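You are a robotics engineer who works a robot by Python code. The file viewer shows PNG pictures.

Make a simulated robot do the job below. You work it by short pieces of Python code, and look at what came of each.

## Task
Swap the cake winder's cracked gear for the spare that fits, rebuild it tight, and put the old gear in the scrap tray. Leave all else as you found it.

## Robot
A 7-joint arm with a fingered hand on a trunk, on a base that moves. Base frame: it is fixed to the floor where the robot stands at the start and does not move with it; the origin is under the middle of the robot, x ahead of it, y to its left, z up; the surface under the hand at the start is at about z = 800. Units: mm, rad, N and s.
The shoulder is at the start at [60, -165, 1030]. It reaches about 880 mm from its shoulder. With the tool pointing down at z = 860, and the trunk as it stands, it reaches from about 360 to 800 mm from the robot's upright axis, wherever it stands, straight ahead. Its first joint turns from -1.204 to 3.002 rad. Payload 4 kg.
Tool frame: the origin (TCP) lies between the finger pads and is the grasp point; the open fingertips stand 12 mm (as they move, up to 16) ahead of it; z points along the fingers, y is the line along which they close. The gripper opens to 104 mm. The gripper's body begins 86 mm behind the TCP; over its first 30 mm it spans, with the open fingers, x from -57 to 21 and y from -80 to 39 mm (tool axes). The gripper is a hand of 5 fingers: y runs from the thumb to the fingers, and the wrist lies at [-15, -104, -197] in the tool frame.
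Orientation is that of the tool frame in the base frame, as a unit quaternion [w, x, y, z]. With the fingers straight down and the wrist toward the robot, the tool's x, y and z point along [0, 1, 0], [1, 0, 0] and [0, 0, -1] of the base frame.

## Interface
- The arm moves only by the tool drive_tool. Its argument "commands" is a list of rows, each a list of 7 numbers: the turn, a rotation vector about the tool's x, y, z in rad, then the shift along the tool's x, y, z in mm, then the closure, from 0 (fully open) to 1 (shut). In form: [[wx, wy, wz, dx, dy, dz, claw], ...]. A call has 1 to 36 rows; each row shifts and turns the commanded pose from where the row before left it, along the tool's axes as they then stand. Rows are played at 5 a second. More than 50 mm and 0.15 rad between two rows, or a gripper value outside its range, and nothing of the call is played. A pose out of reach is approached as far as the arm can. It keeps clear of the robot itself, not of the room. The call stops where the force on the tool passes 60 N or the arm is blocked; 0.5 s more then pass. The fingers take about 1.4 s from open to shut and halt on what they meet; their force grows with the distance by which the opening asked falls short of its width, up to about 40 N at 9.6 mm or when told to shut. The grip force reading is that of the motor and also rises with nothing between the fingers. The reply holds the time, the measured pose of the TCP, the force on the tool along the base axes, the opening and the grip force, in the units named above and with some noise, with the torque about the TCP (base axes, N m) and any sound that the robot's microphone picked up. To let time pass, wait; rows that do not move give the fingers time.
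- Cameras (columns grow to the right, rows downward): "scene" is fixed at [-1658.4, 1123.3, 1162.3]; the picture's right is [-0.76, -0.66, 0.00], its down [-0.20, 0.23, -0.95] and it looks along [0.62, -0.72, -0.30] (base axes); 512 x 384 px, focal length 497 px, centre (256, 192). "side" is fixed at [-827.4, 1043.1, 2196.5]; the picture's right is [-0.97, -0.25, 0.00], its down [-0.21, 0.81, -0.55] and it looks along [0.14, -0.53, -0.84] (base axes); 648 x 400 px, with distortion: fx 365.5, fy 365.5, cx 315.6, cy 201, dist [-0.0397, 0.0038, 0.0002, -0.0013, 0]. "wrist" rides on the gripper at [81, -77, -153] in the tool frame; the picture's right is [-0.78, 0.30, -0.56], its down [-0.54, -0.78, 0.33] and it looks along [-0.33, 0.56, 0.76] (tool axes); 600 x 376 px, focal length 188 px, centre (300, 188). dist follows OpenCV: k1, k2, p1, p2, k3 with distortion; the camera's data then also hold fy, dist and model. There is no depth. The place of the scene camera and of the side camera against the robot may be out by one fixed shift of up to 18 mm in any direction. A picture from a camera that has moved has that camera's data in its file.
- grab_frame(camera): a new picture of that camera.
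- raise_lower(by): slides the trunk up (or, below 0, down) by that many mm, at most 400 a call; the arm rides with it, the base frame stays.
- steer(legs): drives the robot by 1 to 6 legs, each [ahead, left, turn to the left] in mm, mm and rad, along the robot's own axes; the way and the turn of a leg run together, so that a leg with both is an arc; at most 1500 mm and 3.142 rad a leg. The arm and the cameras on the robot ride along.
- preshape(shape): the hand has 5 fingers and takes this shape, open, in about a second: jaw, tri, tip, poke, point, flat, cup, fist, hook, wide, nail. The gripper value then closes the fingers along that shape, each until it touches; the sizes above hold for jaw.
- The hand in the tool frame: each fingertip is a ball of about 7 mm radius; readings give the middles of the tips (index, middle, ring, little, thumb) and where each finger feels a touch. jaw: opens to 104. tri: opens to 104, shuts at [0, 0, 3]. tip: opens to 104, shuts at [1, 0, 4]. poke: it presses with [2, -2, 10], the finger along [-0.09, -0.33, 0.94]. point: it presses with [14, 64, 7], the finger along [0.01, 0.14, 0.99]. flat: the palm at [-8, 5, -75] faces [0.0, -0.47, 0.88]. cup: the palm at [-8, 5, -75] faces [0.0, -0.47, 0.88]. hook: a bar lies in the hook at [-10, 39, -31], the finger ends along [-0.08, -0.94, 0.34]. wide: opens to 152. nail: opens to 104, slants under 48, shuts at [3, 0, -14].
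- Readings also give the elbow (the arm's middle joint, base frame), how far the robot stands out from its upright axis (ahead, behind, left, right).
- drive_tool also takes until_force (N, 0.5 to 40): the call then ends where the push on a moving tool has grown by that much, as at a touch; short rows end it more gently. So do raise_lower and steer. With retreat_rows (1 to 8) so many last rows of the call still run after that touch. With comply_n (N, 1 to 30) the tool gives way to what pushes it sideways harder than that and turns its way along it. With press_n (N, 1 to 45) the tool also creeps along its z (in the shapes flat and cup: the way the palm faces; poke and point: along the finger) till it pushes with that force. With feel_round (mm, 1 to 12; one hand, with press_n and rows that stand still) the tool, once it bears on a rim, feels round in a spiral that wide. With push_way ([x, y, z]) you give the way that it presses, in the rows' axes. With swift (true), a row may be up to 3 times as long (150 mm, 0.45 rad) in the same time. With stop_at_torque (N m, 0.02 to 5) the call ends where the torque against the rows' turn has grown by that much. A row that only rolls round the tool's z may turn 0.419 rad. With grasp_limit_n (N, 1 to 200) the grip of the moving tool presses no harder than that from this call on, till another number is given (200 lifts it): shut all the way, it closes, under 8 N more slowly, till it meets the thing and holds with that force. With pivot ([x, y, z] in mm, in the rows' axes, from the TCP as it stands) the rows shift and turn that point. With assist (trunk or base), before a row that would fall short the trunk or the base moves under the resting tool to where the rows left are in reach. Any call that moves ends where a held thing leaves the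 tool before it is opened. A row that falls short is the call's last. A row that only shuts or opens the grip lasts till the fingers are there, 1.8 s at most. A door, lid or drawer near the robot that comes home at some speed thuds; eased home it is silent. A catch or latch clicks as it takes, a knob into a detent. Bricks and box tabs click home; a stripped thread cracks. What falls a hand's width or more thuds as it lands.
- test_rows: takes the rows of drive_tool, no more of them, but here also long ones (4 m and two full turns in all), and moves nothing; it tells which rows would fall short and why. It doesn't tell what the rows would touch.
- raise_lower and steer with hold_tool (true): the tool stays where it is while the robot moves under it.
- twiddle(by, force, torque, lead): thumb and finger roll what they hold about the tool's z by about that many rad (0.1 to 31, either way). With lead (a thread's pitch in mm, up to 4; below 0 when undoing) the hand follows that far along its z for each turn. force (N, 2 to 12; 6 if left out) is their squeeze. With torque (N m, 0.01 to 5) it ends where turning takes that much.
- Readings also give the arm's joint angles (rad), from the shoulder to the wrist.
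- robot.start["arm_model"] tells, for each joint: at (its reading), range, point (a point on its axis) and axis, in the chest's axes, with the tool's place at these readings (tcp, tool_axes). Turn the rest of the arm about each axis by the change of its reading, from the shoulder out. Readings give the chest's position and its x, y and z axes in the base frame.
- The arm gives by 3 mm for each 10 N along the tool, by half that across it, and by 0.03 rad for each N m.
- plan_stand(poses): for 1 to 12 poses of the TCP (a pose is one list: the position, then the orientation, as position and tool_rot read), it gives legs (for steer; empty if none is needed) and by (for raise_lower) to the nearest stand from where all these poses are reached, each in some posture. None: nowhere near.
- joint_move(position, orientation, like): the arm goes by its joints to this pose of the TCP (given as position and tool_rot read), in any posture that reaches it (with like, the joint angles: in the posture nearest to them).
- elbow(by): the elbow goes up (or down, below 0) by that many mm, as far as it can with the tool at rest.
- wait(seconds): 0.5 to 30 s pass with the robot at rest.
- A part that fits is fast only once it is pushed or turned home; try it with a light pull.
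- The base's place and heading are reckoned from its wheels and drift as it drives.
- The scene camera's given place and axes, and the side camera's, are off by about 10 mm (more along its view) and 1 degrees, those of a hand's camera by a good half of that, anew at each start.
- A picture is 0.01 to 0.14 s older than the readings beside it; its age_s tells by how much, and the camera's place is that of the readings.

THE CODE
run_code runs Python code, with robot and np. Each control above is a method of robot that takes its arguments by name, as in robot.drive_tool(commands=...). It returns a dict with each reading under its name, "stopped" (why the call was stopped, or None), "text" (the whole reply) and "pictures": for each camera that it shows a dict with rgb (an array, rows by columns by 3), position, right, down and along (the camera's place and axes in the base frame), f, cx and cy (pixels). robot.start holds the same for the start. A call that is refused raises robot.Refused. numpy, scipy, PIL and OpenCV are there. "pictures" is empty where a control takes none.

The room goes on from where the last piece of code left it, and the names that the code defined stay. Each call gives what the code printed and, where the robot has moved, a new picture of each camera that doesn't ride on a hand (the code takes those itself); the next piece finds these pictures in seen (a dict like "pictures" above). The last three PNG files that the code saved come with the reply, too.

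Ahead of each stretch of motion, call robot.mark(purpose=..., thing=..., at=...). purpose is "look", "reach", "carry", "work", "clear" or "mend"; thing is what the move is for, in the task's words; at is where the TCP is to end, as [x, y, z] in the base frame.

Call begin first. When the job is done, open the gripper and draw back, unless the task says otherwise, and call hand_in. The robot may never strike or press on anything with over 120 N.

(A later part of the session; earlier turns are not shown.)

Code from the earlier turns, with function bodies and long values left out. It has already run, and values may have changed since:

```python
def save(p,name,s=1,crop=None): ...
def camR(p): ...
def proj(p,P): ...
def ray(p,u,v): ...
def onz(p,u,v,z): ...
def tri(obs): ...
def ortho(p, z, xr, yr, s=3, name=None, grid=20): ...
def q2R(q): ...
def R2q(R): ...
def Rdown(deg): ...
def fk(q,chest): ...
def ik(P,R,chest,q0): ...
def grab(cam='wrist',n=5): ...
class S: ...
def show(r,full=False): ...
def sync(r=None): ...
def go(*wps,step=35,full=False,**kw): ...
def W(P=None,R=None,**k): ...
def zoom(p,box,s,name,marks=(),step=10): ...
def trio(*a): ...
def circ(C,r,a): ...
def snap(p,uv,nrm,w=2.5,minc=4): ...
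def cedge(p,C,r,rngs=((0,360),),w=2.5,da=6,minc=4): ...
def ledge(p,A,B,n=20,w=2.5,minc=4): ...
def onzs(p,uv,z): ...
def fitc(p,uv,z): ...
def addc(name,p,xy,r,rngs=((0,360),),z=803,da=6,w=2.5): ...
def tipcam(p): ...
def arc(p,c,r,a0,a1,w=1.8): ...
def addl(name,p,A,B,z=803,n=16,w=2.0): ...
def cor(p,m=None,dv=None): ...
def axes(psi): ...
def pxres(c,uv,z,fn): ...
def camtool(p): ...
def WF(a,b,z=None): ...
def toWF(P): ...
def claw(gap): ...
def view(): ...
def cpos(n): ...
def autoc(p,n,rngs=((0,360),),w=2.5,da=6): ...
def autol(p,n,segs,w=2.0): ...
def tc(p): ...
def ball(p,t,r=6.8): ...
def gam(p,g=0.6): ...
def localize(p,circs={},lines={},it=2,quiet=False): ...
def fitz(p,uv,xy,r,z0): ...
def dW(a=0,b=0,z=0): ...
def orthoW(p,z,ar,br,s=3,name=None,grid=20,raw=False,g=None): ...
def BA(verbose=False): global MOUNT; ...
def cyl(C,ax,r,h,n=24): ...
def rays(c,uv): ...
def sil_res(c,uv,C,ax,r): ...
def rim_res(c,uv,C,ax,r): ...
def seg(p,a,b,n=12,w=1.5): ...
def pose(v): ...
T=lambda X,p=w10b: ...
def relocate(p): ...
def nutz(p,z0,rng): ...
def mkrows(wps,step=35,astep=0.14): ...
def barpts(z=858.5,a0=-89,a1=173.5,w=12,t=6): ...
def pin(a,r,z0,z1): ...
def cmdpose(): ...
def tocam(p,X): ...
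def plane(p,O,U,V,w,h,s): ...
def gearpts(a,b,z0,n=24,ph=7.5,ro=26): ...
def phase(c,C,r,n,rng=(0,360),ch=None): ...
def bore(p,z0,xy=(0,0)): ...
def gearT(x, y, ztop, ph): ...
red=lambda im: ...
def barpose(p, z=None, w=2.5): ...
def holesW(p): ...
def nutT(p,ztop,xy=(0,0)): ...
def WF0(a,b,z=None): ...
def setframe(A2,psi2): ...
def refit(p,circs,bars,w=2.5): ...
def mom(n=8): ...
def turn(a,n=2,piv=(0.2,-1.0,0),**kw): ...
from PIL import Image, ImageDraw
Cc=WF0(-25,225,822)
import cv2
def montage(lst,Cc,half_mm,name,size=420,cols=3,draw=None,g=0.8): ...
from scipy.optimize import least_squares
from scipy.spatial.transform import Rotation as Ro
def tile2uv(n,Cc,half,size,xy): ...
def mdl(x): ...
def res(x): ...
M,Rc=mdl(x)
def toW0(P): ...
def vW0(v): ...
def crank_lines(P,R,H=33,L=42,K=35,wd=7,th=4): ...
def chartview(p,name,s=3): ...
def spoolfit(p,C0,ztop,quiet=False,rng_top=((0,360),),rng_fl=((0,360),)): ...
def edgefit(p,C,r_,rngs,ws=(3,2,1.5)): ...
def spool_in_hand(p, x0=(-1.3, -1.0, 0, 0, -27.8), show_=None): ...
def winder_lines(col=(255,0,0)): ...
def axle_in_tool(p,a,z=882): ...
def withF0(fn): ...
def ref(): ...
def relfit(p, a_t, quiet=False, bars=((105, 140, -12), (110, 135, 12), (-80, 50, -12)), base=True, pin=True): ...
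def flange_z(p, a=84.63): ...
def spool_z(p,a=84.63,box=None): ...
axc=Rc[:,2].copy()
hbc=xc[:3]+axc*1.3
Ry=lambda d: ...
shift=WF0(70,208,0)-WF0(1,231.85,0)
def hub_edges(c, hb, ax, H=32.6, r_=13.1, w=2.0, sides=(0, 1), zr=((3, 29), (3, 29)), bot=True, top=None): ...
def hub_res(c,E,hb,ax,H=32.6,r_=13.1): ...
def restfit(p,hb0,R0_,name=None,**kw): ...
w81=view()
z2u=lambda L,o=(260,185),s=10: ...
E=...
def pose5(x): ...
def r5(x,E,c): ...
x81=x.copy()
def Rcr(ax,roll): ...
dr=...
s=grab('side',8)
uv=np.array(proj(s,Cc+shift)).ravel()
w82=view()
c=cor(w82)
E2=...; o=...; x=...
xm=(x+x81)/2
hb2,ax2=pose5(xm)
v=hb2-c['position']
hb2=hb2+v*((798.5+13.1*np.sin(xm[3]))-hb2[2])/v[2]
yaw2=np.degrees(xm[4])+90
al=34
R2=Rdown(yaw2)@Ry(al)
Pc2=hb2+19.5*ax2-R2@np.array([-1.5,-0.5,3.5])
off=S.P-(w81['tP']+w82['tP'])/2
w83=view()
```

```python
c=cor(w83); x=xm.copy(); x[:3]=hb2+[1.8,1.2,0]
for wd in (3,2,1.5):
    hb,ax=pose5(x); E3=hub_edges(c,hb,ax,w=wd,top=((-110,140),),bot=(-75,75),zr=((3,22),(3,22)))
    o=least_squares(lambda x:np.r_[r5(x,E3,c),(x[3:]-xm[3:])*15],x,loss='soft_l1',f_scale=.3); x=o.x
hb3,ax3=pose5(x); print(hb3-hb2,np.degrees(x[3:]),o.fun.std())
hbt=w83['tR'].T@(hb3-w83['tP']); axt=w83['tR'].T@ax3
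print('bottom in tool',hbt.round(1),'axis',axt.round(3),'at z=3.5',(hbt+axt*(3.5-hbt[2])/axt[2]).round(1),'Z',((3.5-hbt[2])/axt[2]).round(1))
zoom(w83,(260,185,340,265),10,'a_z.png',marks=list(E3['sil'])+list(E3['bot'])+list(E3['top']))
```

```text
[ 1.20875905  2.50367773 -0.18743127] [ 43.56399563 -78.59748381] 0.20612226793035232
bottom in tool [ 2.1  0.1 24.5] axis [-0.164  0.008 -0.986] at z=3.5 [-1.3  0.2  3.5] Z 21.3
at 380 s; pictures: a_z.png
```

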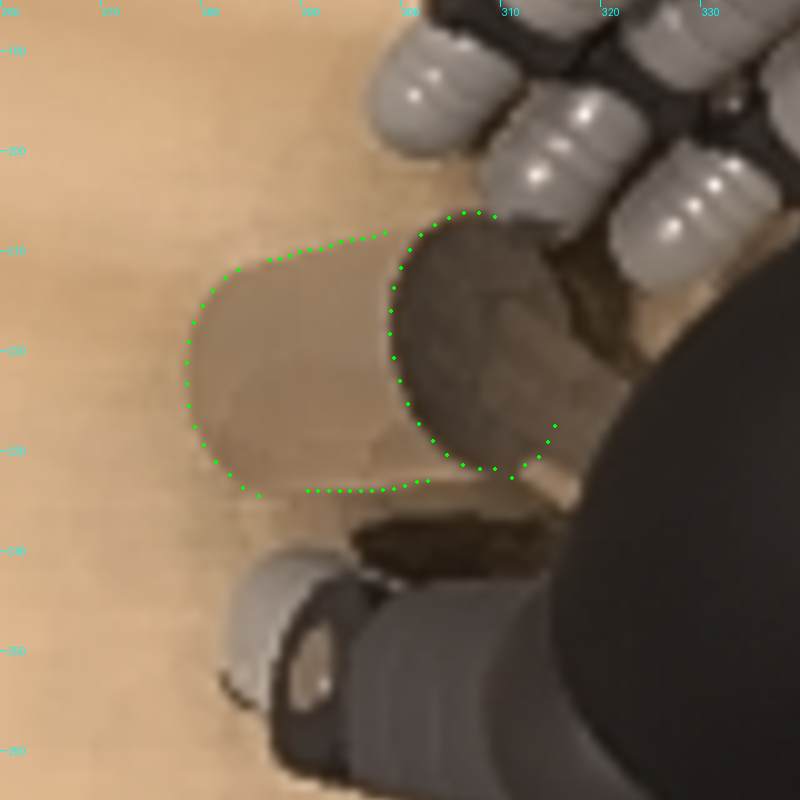

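```python
robot.mark(purpose='reach',thing='crank',at=[float(v) for v in S.P])
r=robot.drive_tool(commands=[[0,0,0,0,0,0,1.0]],grasp_limit_n=16); S.claw=1.0; S.last=r
print(r['position'],r['contact_force'],r['finger_gap'],r['finger_force'],r['fingertips'],r['touch'])
def crank_in_hand(p,x0,name=None,top=((-110,140),),bot=(-75,75),zr=((3,22),(3,22)),sides=(0,1),ws=(3,2,1.5),zprior=0.3):
    # x: hub bottom centre in tool frame (3), slopes of the axis
    c=cor(p); R=p['tR']; P=p['tP']; x=np.array(x0,float)
    def f(x):
        a=np.array([x[3],x[4],-1.]); a/=np.linalg.norm(a); return P+R@x[:3],R@a
    for wd in ws:
        E=hub_edges(c,*f(x),w=wd,top=top,bot=bot,zr=zr,sides=sides)
        o=least_squares(lambda x:np.r_[hub_res(c,E,*f(x)),(x[2]-x0[2])*zprior,(x[3:]-np.array(x0[3:]))*1.0],x,loss='soft_l1',f_scale=.25); x=o.x
    print('crank in hand',x[:3].round(2),x[3:].round(3),'sd',o.fun.std().round(2))
    if name: zoom(p,(260,185,340,265),10,name,marks=list(E['sil'])+list(E['bot'])+list(E['top']))
    return x
w84=view()
xh=crank_in_hand(w84,np.r_[hbt+[0,-1.5,0],-0.166,0],'a_z.png',bot=(-75,50),zr=((3,22),(3,22)))
```

```text
[653.8, 80.1, 825.2] [-0.9, 0.0, 0.3] 19.2 9.4 [[5.6, 16.4, 3.7], [-10.7, 12.8, 3.5], [-28.0, 12.7, -0.3], [-43.7, 12.0, -12.2], [0.0, -20.3, 2.6]] [[4.6, 10.0, 4.1], [-7.3, 8.0, 2.8], None, None, [1.3, -14.6, 2.4]]
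camera says TCP [654.3  81.  826.1] WF [ 71.3 206.4] yaw 10.81 z [-0.105  0.55  -0.829]
crank in hand [ 2.79 -2.3  24.27] [-0.161 -0.006] sd 0.55
at 382 s; pictures: scene, side, a_z.png
```

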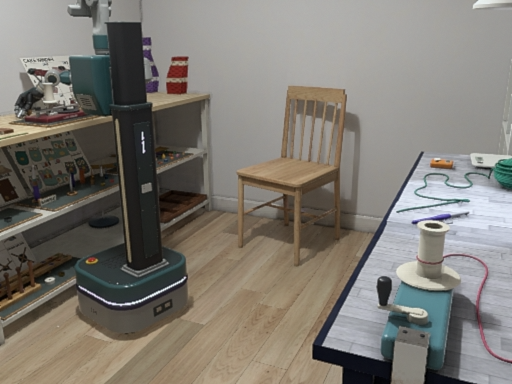

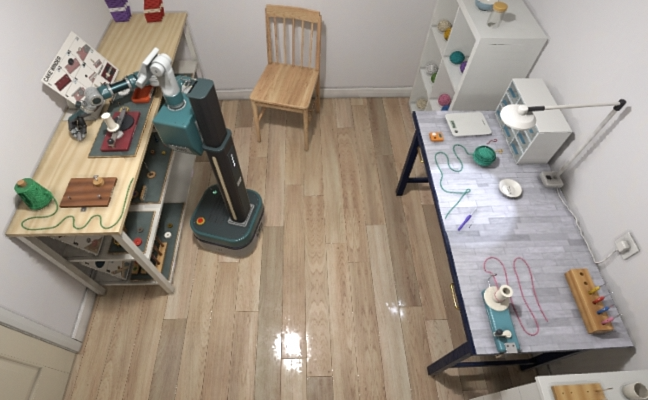

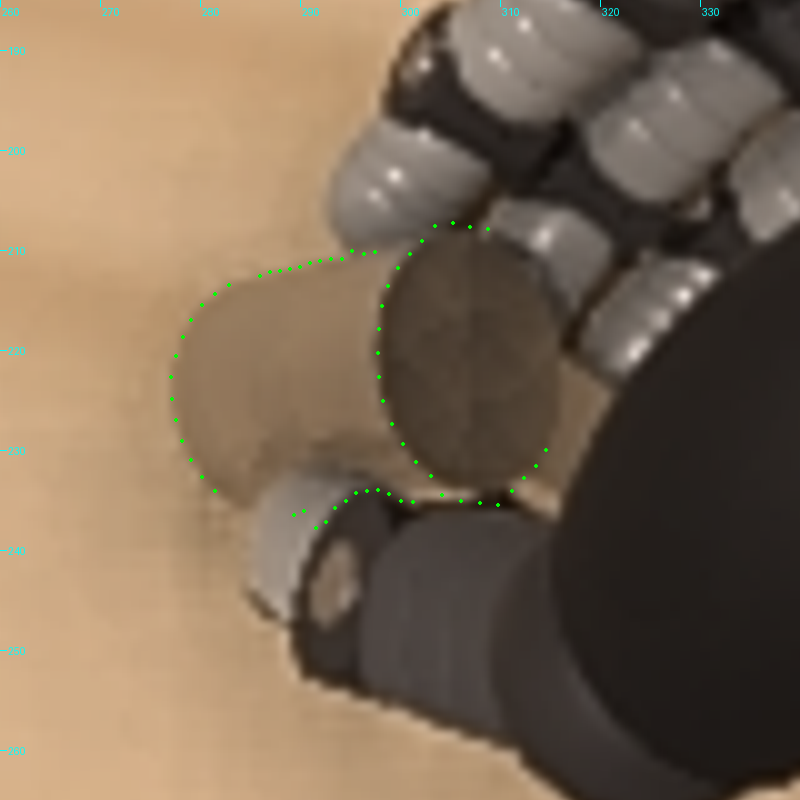

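```python
def Rins(xh,heading=16.5):
    a=np.array([xh[3],xh[4],-1.]); a/=np.linalg.norm(a)
    # smallest turn that takes the crank's axis to tool -z
    k=np.cross(a,[0,0,-1.]); ang=np.arcsin(np.linalg.norm(k)); Q=Ro.from_rotvec(k/np.linalg.norm(k)*ang).as_matrix()
    return Rdown(heading)@Q
R3=Rins(xh); print((R3@np.r_[xh[3:],-1]).round(3))
P3=WF(0,0,858.5)-R3@xh[:3]; print(toWF(P3),P3[2])
robot.mark(purpose='carry',thing='crank',at=P3.tolist())
go(W(S.P+dW(-1,-2,14),Rdown(11)@Ry(32),n=2), W(WF(45,160,888),Rdown(13)@Ry(17)), W(WF(12,70,922),Rdown(15.5)@Ry(-1)), W(P3+dW(0,6,37),R3), W(P3+[0,0,31],R3))
w85=view()
xh=crank_in_hand(w85,xh,'a_z.png',bot=(-75,50),sides=(1,),top=((-100,90),))
montage([w85],WF(40,0,865),130,'a_m.png',cols=1,size=1000,draw=winder_lines())
```

```text
[ 0.    -0.     1.013]
[1.09338446 2.45188504] 882.8882480284583
t 384.4 pos [480.0, -45.8, 914.2] yaw 16.6 z [ 0.035 -0.15  -0.988] F [0.8, -0.2, -0.4] M [0.02, -0.01, 0.0] gap 15.6 ff 15.5 stopped None
    fingertips: [[7.2, 14.8, 4.0], [-10.7, 12.8, 3.5], [-26.0, 10.5, -0.2], [-42.0, 10.3, -12.2], [0.9, -18.1, 2.6]] | touch: [[4.7, 11.0, 5.3], [-8.4, 9.3, 3.6], [-26.7, 4.6, -0.5], -, [1.2, -12.8, 3.3]] | joint angles: [1.791, 0.714, -1.517, 2.171, 1.176, -1.515, 1.122] | elbow: [323.0, -373.0, 1086.1] | joints allow a turn about the tool's z of: [2.443, -3.84]
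camera says TCP [481.1 -45.4 914.3] WF [-0.6  4.4] yaw 16.62 z [ 0.036 -0.152 -0.988]
crank in hand [ 5.27 -4.21 16.03] [-0.102 -0.005] sd 0.62
at 384 s; pictures: scene, side, a_z.png, a_m.png
```

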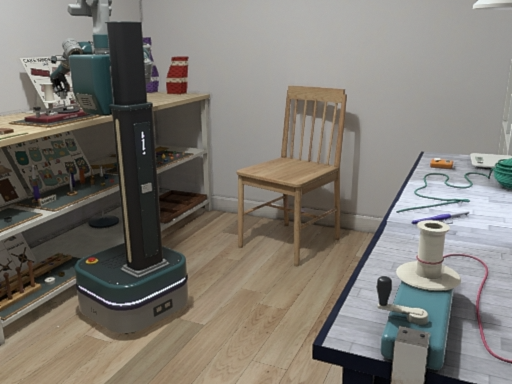

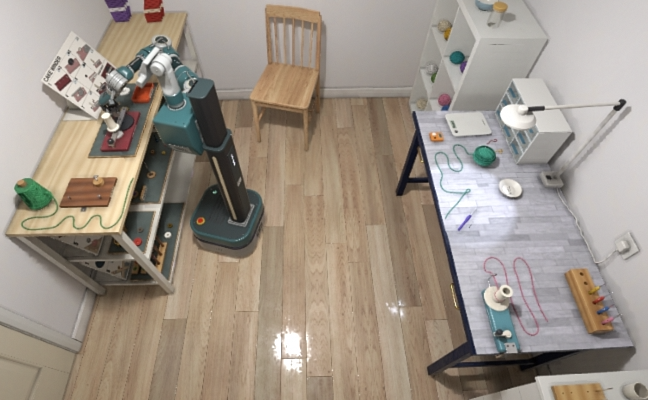

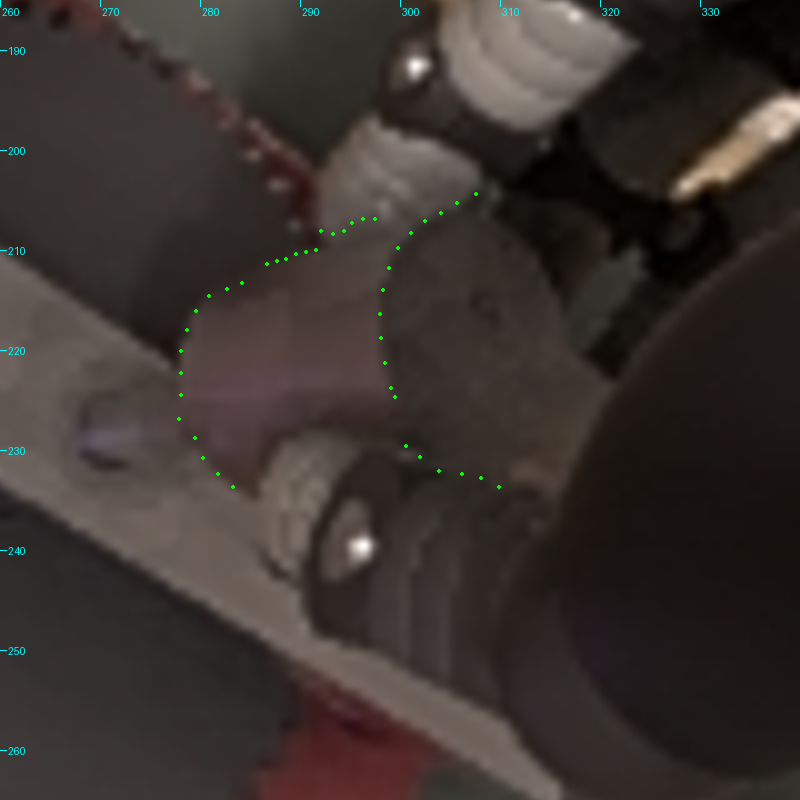

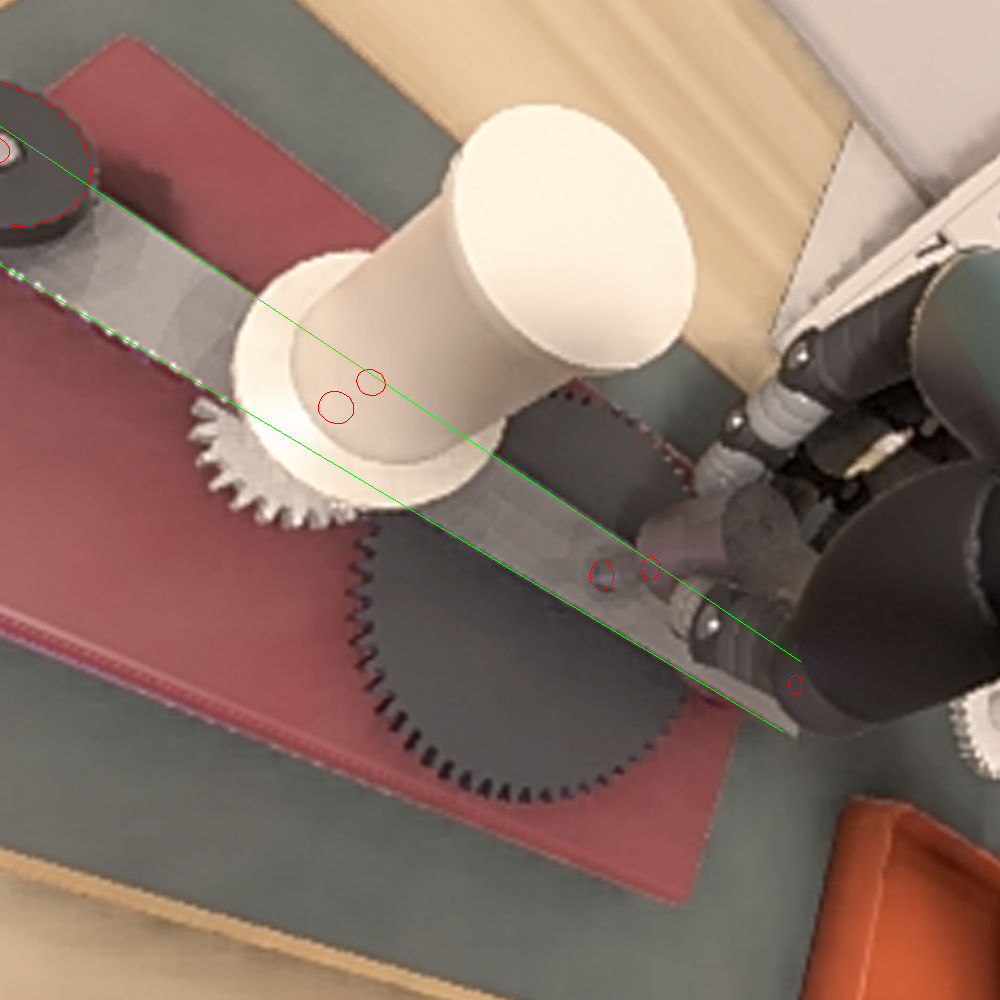

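```python
def hq(p,n=24):
    q=dict(p); acc=np.zeros(p['rgb'].shape)
    for i in range(n): acc+=robot.grab_frame(camera='wrist')['pictures']['wrist']['rgb']
    q['rgbf']=acc/n; q['rgb']=np.clip(255*((acc/n)/255.)**0.6,0,255).astype(np.uint8); return q
q85=hq(w85)
def stretch(p,box,s,name,lines=(),lo=None,hi=None):
    x0,y0,x1,y1=box; im=p.get('rgbf',p['rgb']).astype(np.float32)
    M=np.array([[s,0,-x0*s],[0,s,-y0*s]],float)
    o=cv2.warpAffine(im,M,((x1-x0)*s,(y1-y0)*s),flags=cv2.INTER_CUBIC)
    lo=np.percentile(o,8) if lo is None else lo; hi=np.percentile(o,97) if hi is None else hi
    o=(np.clip((o-lo)/(hi-lo),0,1)**0.8*255).astype(np.uint8); I=Image.fromarray(o); D=ImageDraw.Draw(I); c=cor(p)
    for pts,col in lines:
        q=(np.array([np.array(proj(c,P)).ravel() for P in pts])-[x0,y0])*s
        for u in q: D.ellipse([u[0]-1,u[1]-1,u[0]+1,u[1]+1],fill=col)
    I.save(name)
def hublines(p,x,col=(255,0,0)):
    a=np.array([x[3],x[4],-1.]); a/=np.linalg.norm(a); R=p['tR']; hb=p['tP']+R@x[:3]; ax=R@a
    e1=np.cross(ax,[1,0,0]); e1/=np.linalg.norm(e1); e2=np.cross(ax,e1); t=np.linspace(0,2*np.pi,48)
    return [(hb+ax*z+13.1*(np.cos(t)[:,None]*e1+np.sin(t)[:,None]*e2),col) for z in (0,32.6)]
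x84=np.array([2.79,-2.3,24.27,-0.161,-0.006])
xh=crank_in_hand(q85,x84+[0,1,0,0,0],'a_z2.png',bot=(-70,50),sides=(1,),zr=((3,13),(3,13)),top=((-130,30),(130,190)),zprior=5)
stretch(q85,(260,195,330,250),14,'a_z.png',lines=hublines(q85,xh))
stretch(q85,(260,195,330,250),14,'a_z0.png')
```

```text
crank in hand [ 2.43 -0.83 24.26] [-0.138  0.023] sd 0.41
at 384 s; pictures: a_z2.png, a_z.png, a_z0.png
```

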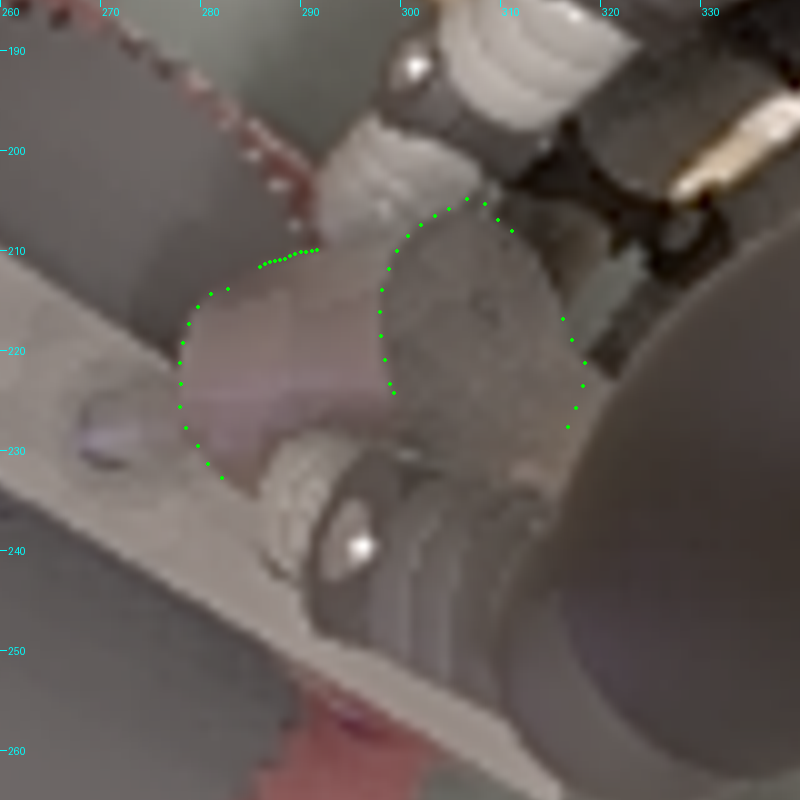

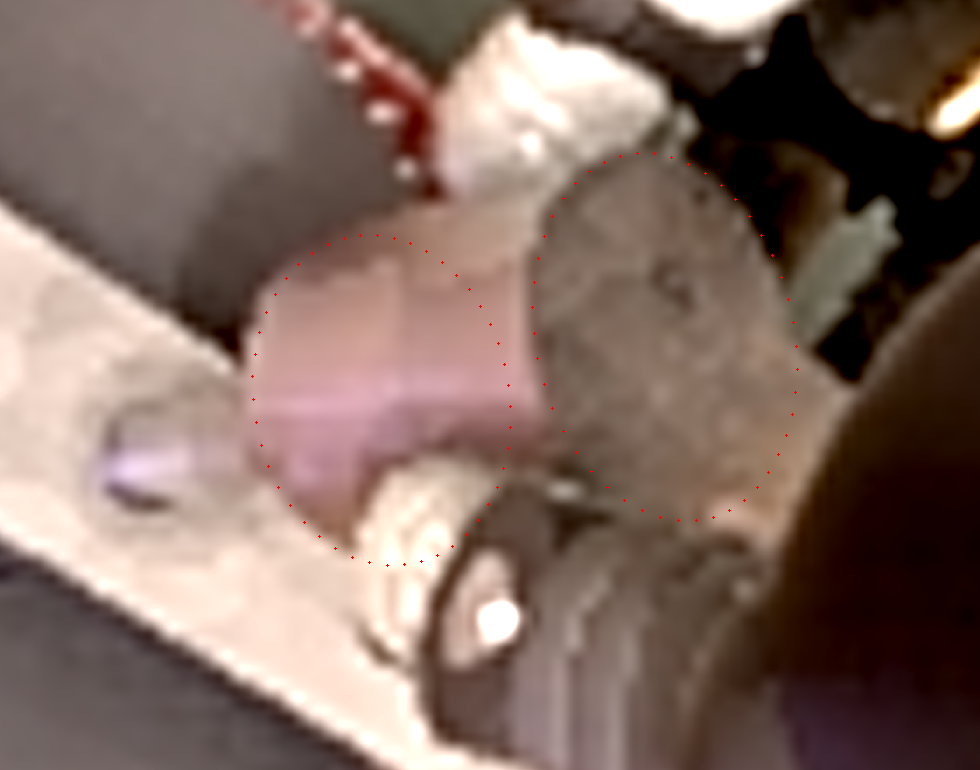

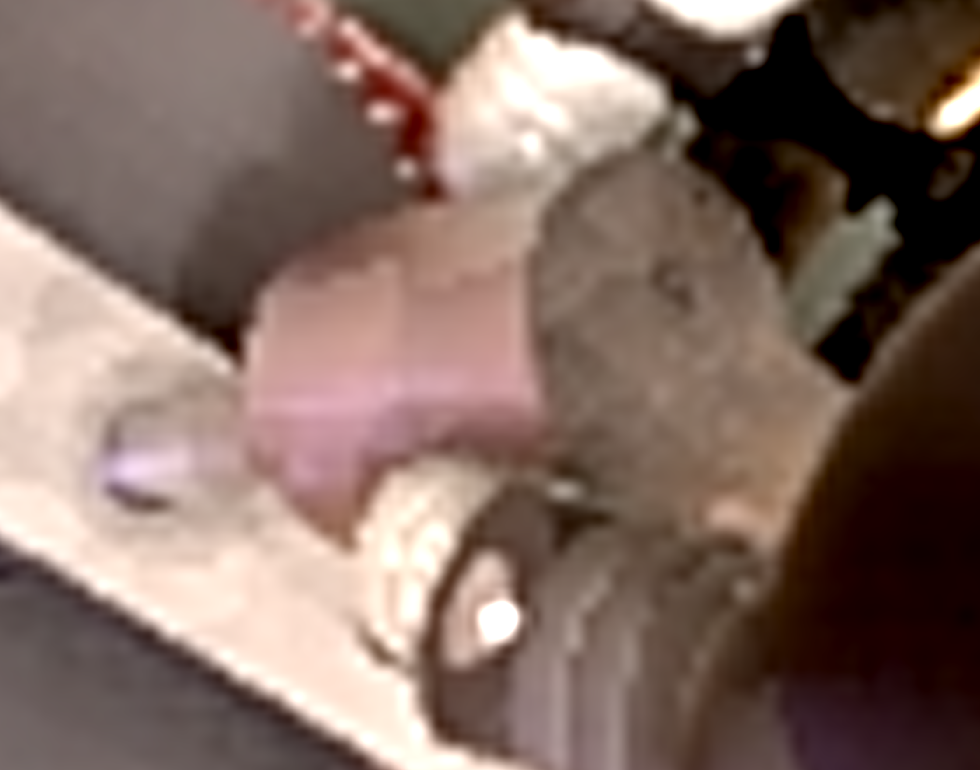

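```python
xh=crank_in_hand(q85,np.r_[xh[:2],24.3,-0.155,0.01],'a_z2.png',bot=(-60,50),sides=(1,),zr=((3,13),(3,13)),top=((-150,30),),zprior=5,ws=(2,1.5,1.2))
LC={'bleft': ((-62, -20), (30, 62)), 'mfar': ((110, 188),), 'mleft': ((-100, 120),), 'mnear': ((-300, 150),), 'bright': ((-65, -25),)}
save(w85,'a_w.png',2)
try:
    localize(w85,{'stud':((0,360),)},LC); print('axle top',axle_in_tool(w85,0).round(2),'up',(w85['lR'].T@[0,0,1]).round(3))
except Exception as e: print(e)
lP,lR,c,O=relfit(w85,0.0,bars=((105,140,-12),(115,140,12),(-70,50,-12),(12,45,12)))
def offs(lP,lR,xh):
    hb=lP+lR@xh[:3]; a=lR@np.r_[xh[3:],-1]; a/=np.linalg.norm(a)
    return toWF(hb).round(2),round(hb[2],1),np.round([a@dW(1,0,0),a@dW(0,1,0)],3)
print(offs(lP,lR,xh)); 
if 'lP' in w85: print(offs(w85['lP'],w85['lR'],xh))
t=np.linspace(0,2*np.pi,24)
pts=[np.array(proj(c,WF(r_*np.cos(u),r_*np.sin(u),z))).ravel() for z,r_ in ((858.5,4.3),(882,4)) for u in t]
zoom(q85,(250,200,320,260),14,'a_z.png',marks=pts+[u for o_ in O for u in o_[3]])
```

```text
crank in hand [ 2.54 -0.84 24.3 ] [-0.14   0.027] sd 0.25
dv [-3.3  0.1 -0.7 -0.8  1.1 -0.6] med res 0.28 TCP WF [0.7 4. ] 913.7 reading WF [-0.7  3.2] 914.2
axle top [ 4.39 -3.71 31.49] up [-0.159 -0.01  -0.987]
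dv [-0.7 -0.8  1.   0.4  0.6 -0.8] res [0.22, 0.23, -0.7, -0.28, 0.04, 0.11, -0.05, 0.01, -0.02] TCP [-0.22  5.2 ] 913.7 axle top in tool [ 5.21 -4.94 31.32]
(array([-1.52,  4.17]), np.float64(889.3), array([0.019, 0.035]))
(array([-0.67,  2.95]), np.float64(889.4), array([0.021, 0.036]))
at 384 s; pictures: a_z2.png, a_w.png, a_z.png
```

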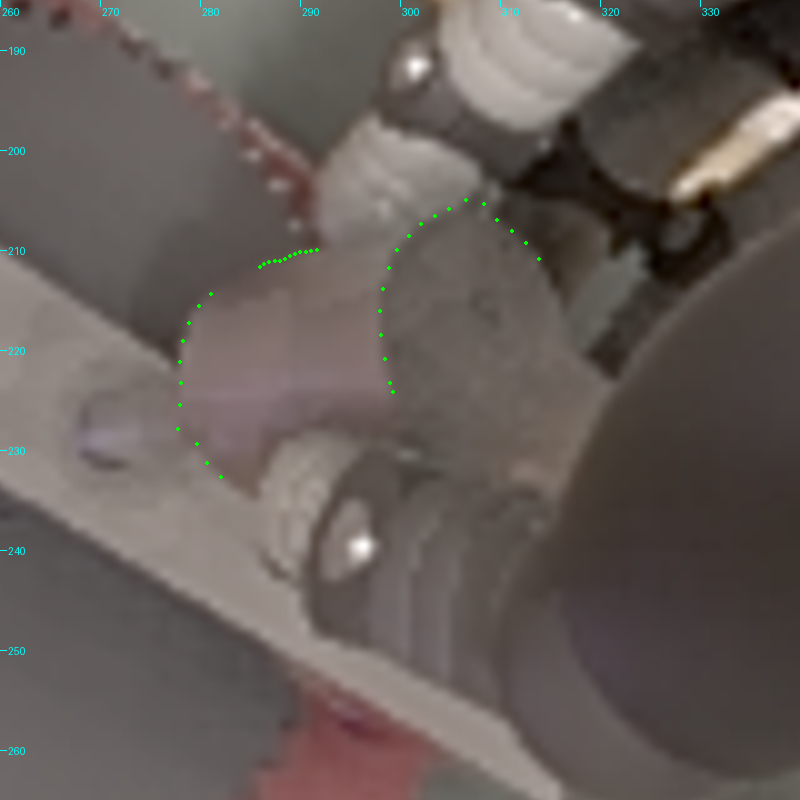

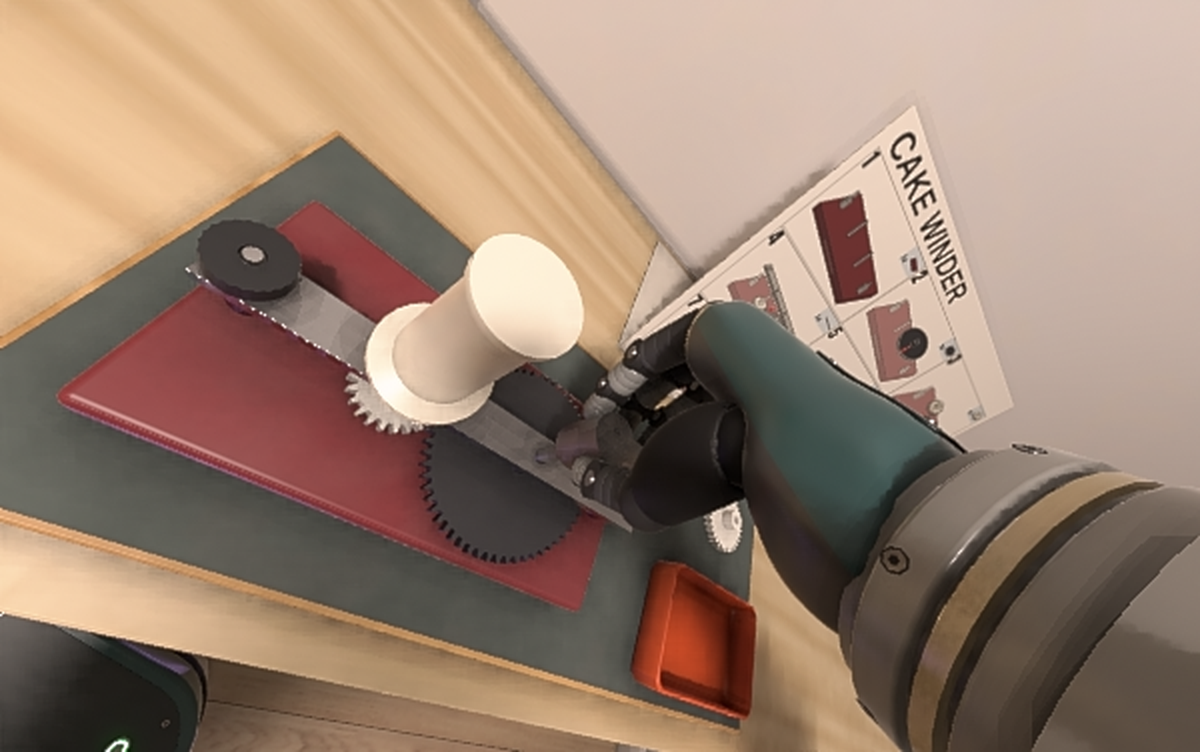

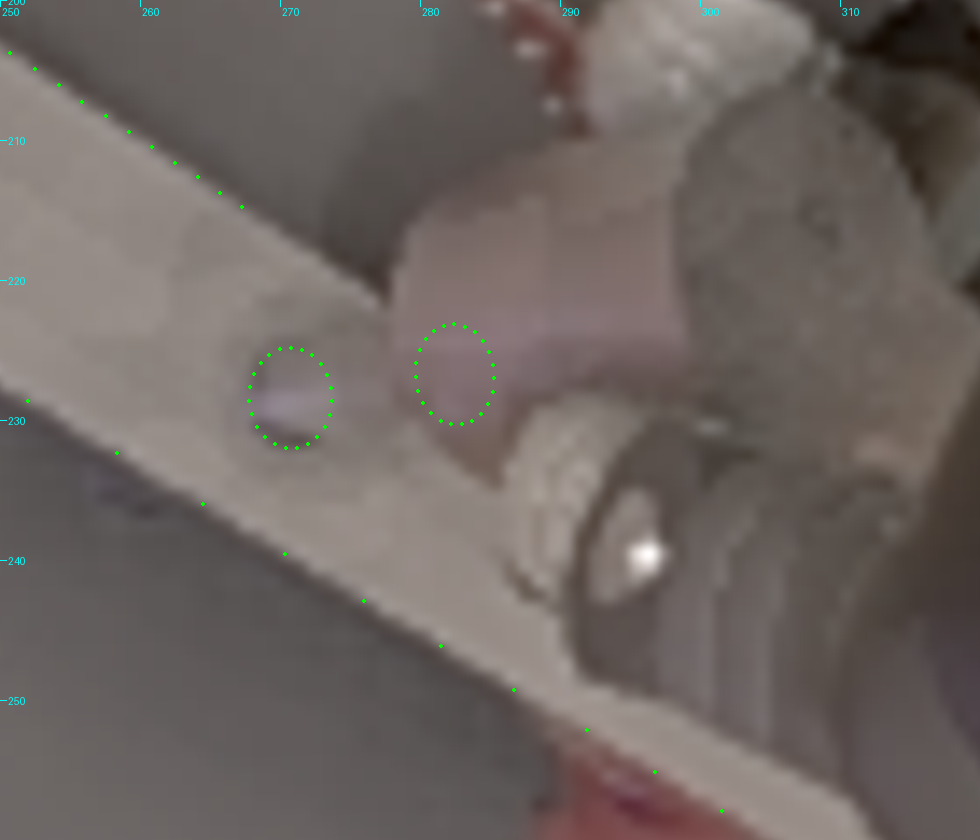

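```python
def fix(off,tilt,dz,xh):
    a=dW(tilt[0],tilt[1],1.0); a/=np.linalg.norm(a); k=np.cross(a,[0,0,1.]); Q=Ro.from_rotvec(k).as_matrix()
    Rn=Q@S.R; hb=S.P+S.R@xh[:3]+dW(-off[0],-off[1],dz)
    return hb-Rn@xh[:3],Rn
Pn,Rn=fix((-1.2,3.7),(0.017,0.03),-4.0,xh)
go(W(Pn,Rn,n=2))
w86=view(); q86=hq(w86,16)
xh2=crank_in_hand(q86,xh,'a_z2.png',bot=(-60,50),sides=(1,),zr=((3,13),(3,13)),top=((-150,30),),zprior=5,ws=(2,1.5,1.2))
BC=((105,140,-12),(115,140,12),(-70,50,-12),(16,45,12))
localize(w86,{'stud':((0,360),)},LC)
lP,lR,c,O=relfit(w86,0.0,bars=BC)
print(offs(lP,lR,xh2),offs(w86['lP'],w86['lR'],xh2))
pts=[np.array(proj(c,WF(r_*np.cos(u),r_*np.sin(u),z))).ravel() for z,r_ in ((858.5,4.3),(882,4)) for u in t]
zoom(q86,(250,200,320,260),14,'a_z.png',marks=pts+[u for o_ in O for u in o_[3]])
```

```text
t 385.2 pos [475.8, -44.4, 910.1] yaw 16.8 z [ 0.056 -0.129 -0.99 ] F [-0.6, -0.1, -0.2] M [0.0, -0.02, -0.02] gap 15.4 ff 15.6 stopped None
    fingertips: [[6.4, 15.7, 4.1], [-10.7, 12.8, 3.5], [-26.0, 10.5, -0.2], [-42.0, 10.3, -12.2], [1.7, -17.1, 2.8]] | touch: [[4.2, 12.2, 3.3], [-7.9, 9.7, 2.9], [-26.4, 5.0, -0.9], -, [1.0, -12.8, 3.3]] | joint angles: [1.777, 0.733, -1.517, 2.21, 1.143, -1.499, 1.154] | elbow: [318.3, -374.6, 1079.2] | joints allow a turn about the tool's z of: [2.443, -3.84]
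camera says TCP [476.6 -45.1 909.6] WF [0.9 0.2] yaw 16.68 z [ 0.058 -0.131 -0.99 ]
crank in hand [ 2.23 -1.51 24.3 ] [-0.132  0.037] sd 0.34
dv [-2.9  2.  -0.7 -1.   1.3 -0.2] med res 0.26 TCP WF [ 2.4 -0.4] 909.5 reading WF [ 1.8 -0.4] 910.1
dv [-0.5 -0.6  1.   0.6  0.7 -1. ] res [0.19, 0.13, -0.76, -0.25, 0.05, 0.26, -0.09, 0.06, -0.1] TCP [1.44 1.1 ] 908.7 axle top in tool [ 2.4  -1.59 26.62]
(array([0.16, 0.04]), np.float64(884.3), array([0.012, 0.018])) (array([ 1.11, -1.56]), np.float64(885.1), array([0.014, 0.022]))
at 385 s; pictures: scene, side, a_z2.png, a_z.png
```

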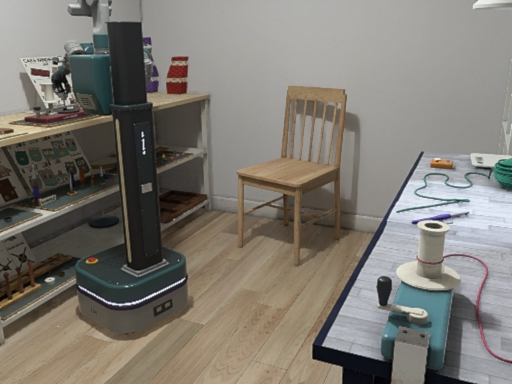

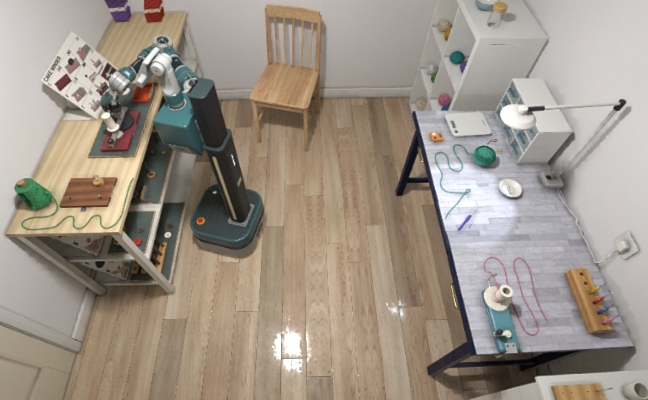

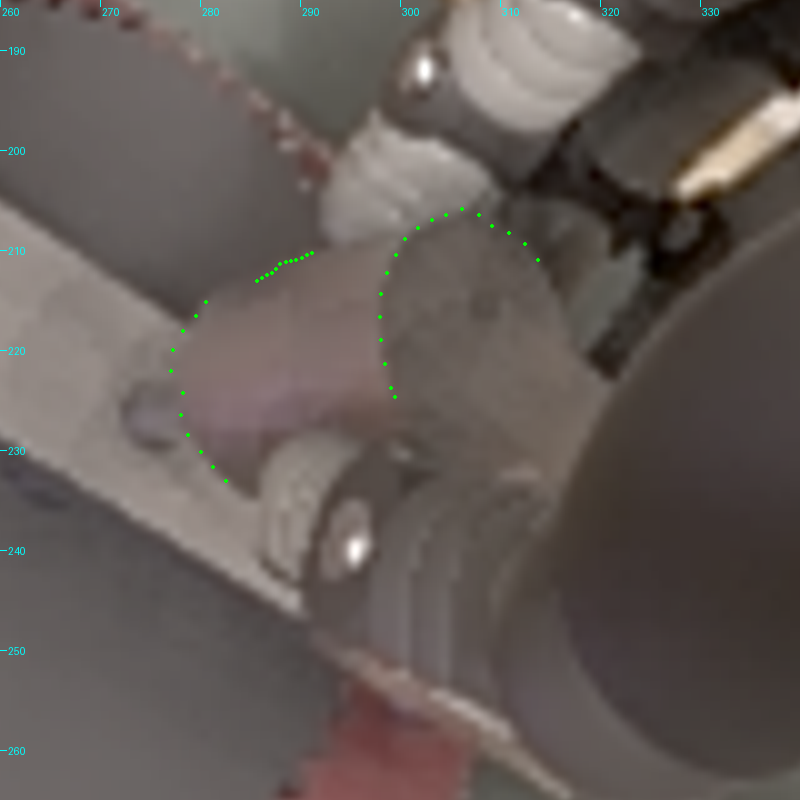

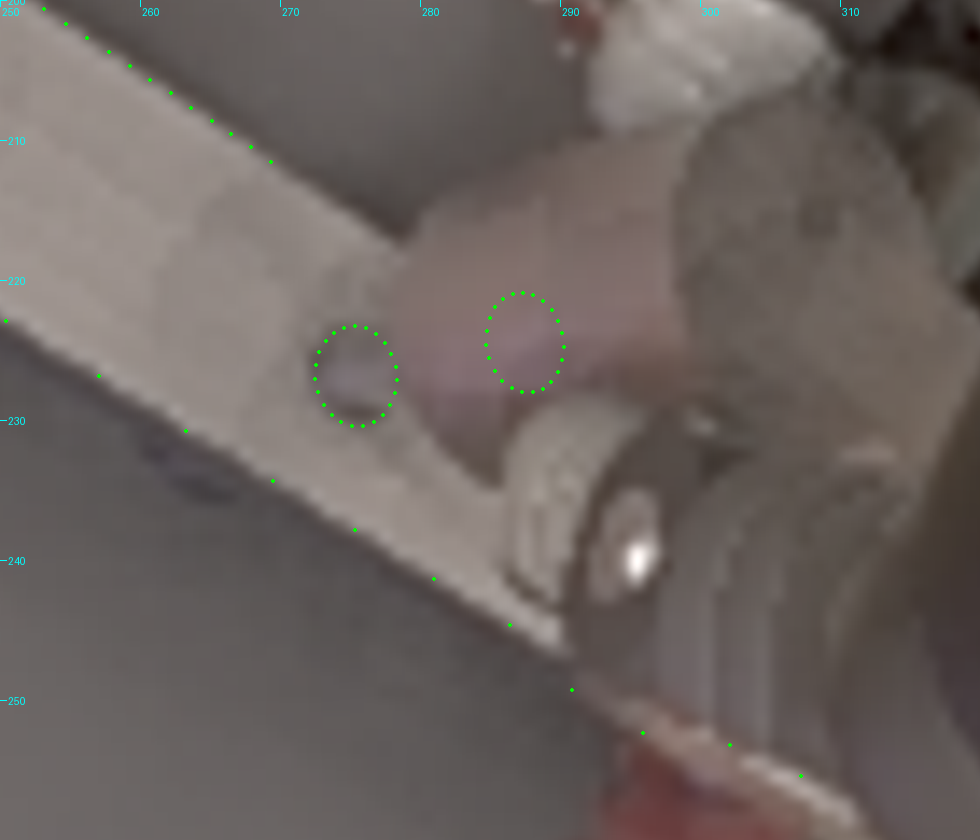

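```python
xh=(xh+xh2)/2
Pn,Rn=fix((0.3,-0.1),(0.008,0.012),-7.0,xh)
go(W(Pn,Rn,n=3), W(Pn+[0,0,-21],Rn,n=5), until_force=4)
print([l for l in S.last['text'].split('\n') if 'sound' in l or 'hear' in l or 'click' in l])
w87=view(); q87=hq(w87,12)
xh2=crank_in_hand(q87,xh,'a_z2.png',bot=(-60,50),sides=(1,),zr=((3,13),(3,13)),top=((-150,30),),zprior=5,ws=(2,1.5,1.2))
lP,lR,c,O=relfit(w87,0.0,bars=((105,140,-12),(115,140,12),(10,50,-12),(20,45,12)))
print(offs(lP,lR,xh2))
```

```text
t 387.6 pos [476.3, -44.5, 884.9] yaw 16.6 z [ 0.069 -0.114 -0.991] F [2.7, -0.4, 0.3] M [-0.03, -0.01, 0.02] gap 15.0 ff 15.7 stopped stopped in row 8: the force on the tool changed by as much as was asked; the commanded pose now lies on the row's line, as far along as the tool got
    fingertips: [[7.3, 15.4, 3.7], [-10.7, 12.8, 3.5], [-27.2, 11.1, 0.3], [-42.0, 10.3, -12.2], [-0.5, -18.2, 3.9]] | touch: [[3.6, 11.1, 5.0], [-8.2, 10.4, 2.6], [-26.9, 5.0, -0.7], -, [0.6, -12.8, 3.0]] | joint angles: [1.719, 0.747, -1.543, 2.241, 1.052, -1.471, 1.189] | elbow: [321.5, -380.3, 1066.7] | joints allow a turn about the tool's z of: [1.92, -4.014] | stopped in row 8: the force on the tool changed by as much as was asked; the commanded pose now lies on the row's line, as far along as the tool got
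[]
camera says TCP [477.5 -46.3 884.2] WF [-0.5  0.7] yaw 16.5 z [ 0.071 -0.116 -0.991]
crank in hand [ 1.87 -1.1  24.29] [-0.133  0.018] sd 0.36
dv [-0.6 -0.3  2.5 -0.9  2.4 -1. ] res [0.3, 0.25, -0.58, -0.22, 0.01, 0.2, 0.06, 0.07, -0.09] TCP [2.2  0.77] 883.3 axle top in tool [-2.02 -0.82  1.51]
(array([0.85, 0.54]), np.float64(858.9), array([ 0.   , -0.018]))
at 388 s; pictures: scene, side, a_z2.png
```

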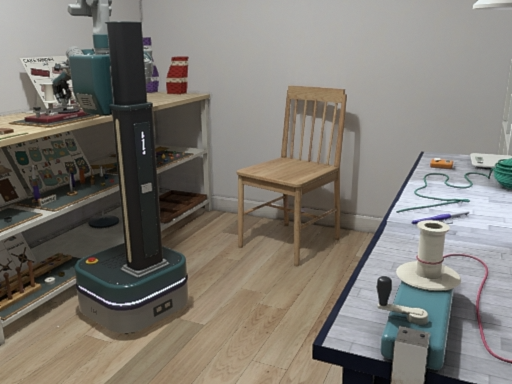

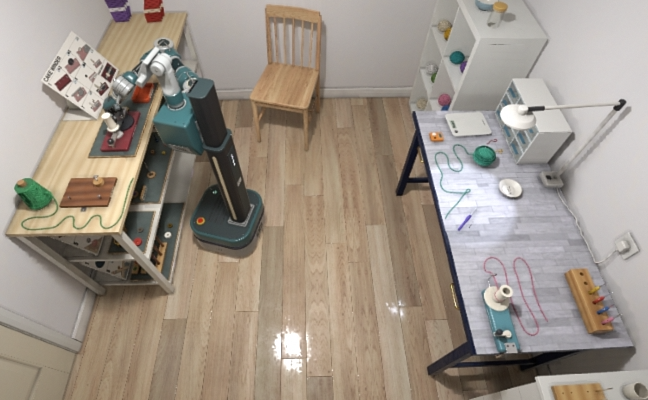

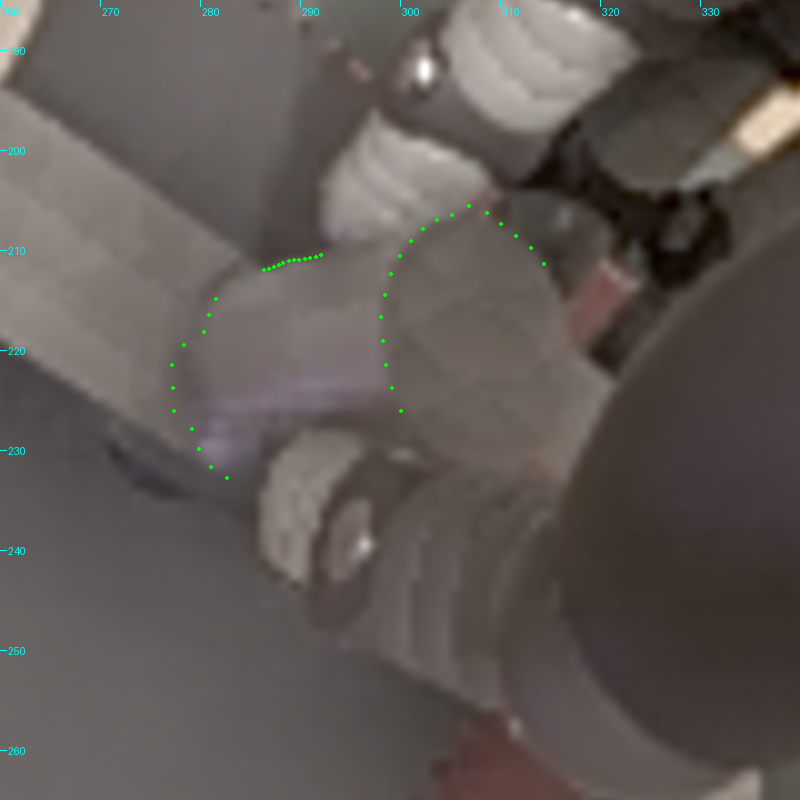

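```python
robot.mark(purpose='work',thing='crank',at=[float(S.P[0]),float(S.P[1]),882.5])
dn=(S.R.T@[0,0,-1.]).tolist()
d0=S.R.T@np.array([0.9,0,0])
rows=[[0,0,0,*d0.tolist(),1.0]]+[[0,0,0,0,0,0,1.0]]*6
r=robot.drive_tool(commands=rows,press_n=15,push_way=dn,grasp_limit_n=22); S.last=r
print(r['text'])
S.P=cmdpose(); print(S.P)
w88=view(); q88=hq(w88,12)
xh2=crank_in_hand(q88,xh,'a_z2.png',bot=(-60,50),sides=(1,),zr=((3,13),(3,13)),top=((-150,30),),zprior=5,ws=(2,1.5,1.2))
BC2=((105,140,-12),(115,140,12),(14,50,-12),(20,45,12))
lP,lR,c,O=relfit(w88,0.0,bars=BC2)
print(offs(lP,lR,xh2))
```

```text
time_s: 389.1
position: [477.2, -44.0, 882.3]
tool_rot: [0.064, 0.596, 0.8, -0.021]
contact_force: [0.0, 0.1, 14.8]
mean force: [0.14, -0.45, 12.05]
moment: [-0.04, 0.0, 0.04]
finger_gap: 15.4
finger_force: 22.0
shape: jaw
fingertips: [[5.0, 14.2, 4.2], [-12.1, 13.2, 3.2], [-26.7, 9.6, 0.0], [-42.0, 10.3, -12.2], [-0.5, -18.2, 3.9]]
touch: [[2.5, 10.0, 3.2], [-9.1, 9.1, 2.4], [-27.1, 5.2, -2.6], -, [-0.3, -13.2, 2.7]]
joint angles: [1.705, 0.749, -1.548, 2.241, 1.031, -1.463, 1.192]
elbow: [318.7, -381.0, 1061.9]
joints allow a turn about the tool's z of: [1.92, -4.014]
trunk travel left (down, up): [-521.0, 389.0]
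robot x, y, heading: [0.6, 1.6, -0.002]
stands out: [530.0, 240.0, 240.0, 448.0]
chest position: [1.7, -3.0, 1027.2]
chest axes: [[1.0, 0.0, -0.0009], [0.0, 1.0, 0.0021], [0.0009, -0.0021, 1.0]]
[475.58094824 -45.36036112 874.25430265]
camera says TCP [477.2 -45.  880.8] WF [0.9 0.8] yaw 16.66 z [ 0.079 -0.111 -0.991]
crank in hand [ 0.66 -2.39 24.3 ] [-0.106  0.138] sd 0.41
dv [-0.9 -0.3  2.5 -0.5  2.2 -0.9] res [0.32, 0.27, -0.6, -0.25, 0.02, 0.15, -0.04, 0.04, -0.1] TCP [3.19 1.22] 880.1 axle top in tool [-3.41 -1.15 -1.53]
(array([ 0.66, -0.09]), np.float64(855.8), array([0.025, 0.092]))
at 389 s; pictures: scene, side, a_z2.png
```

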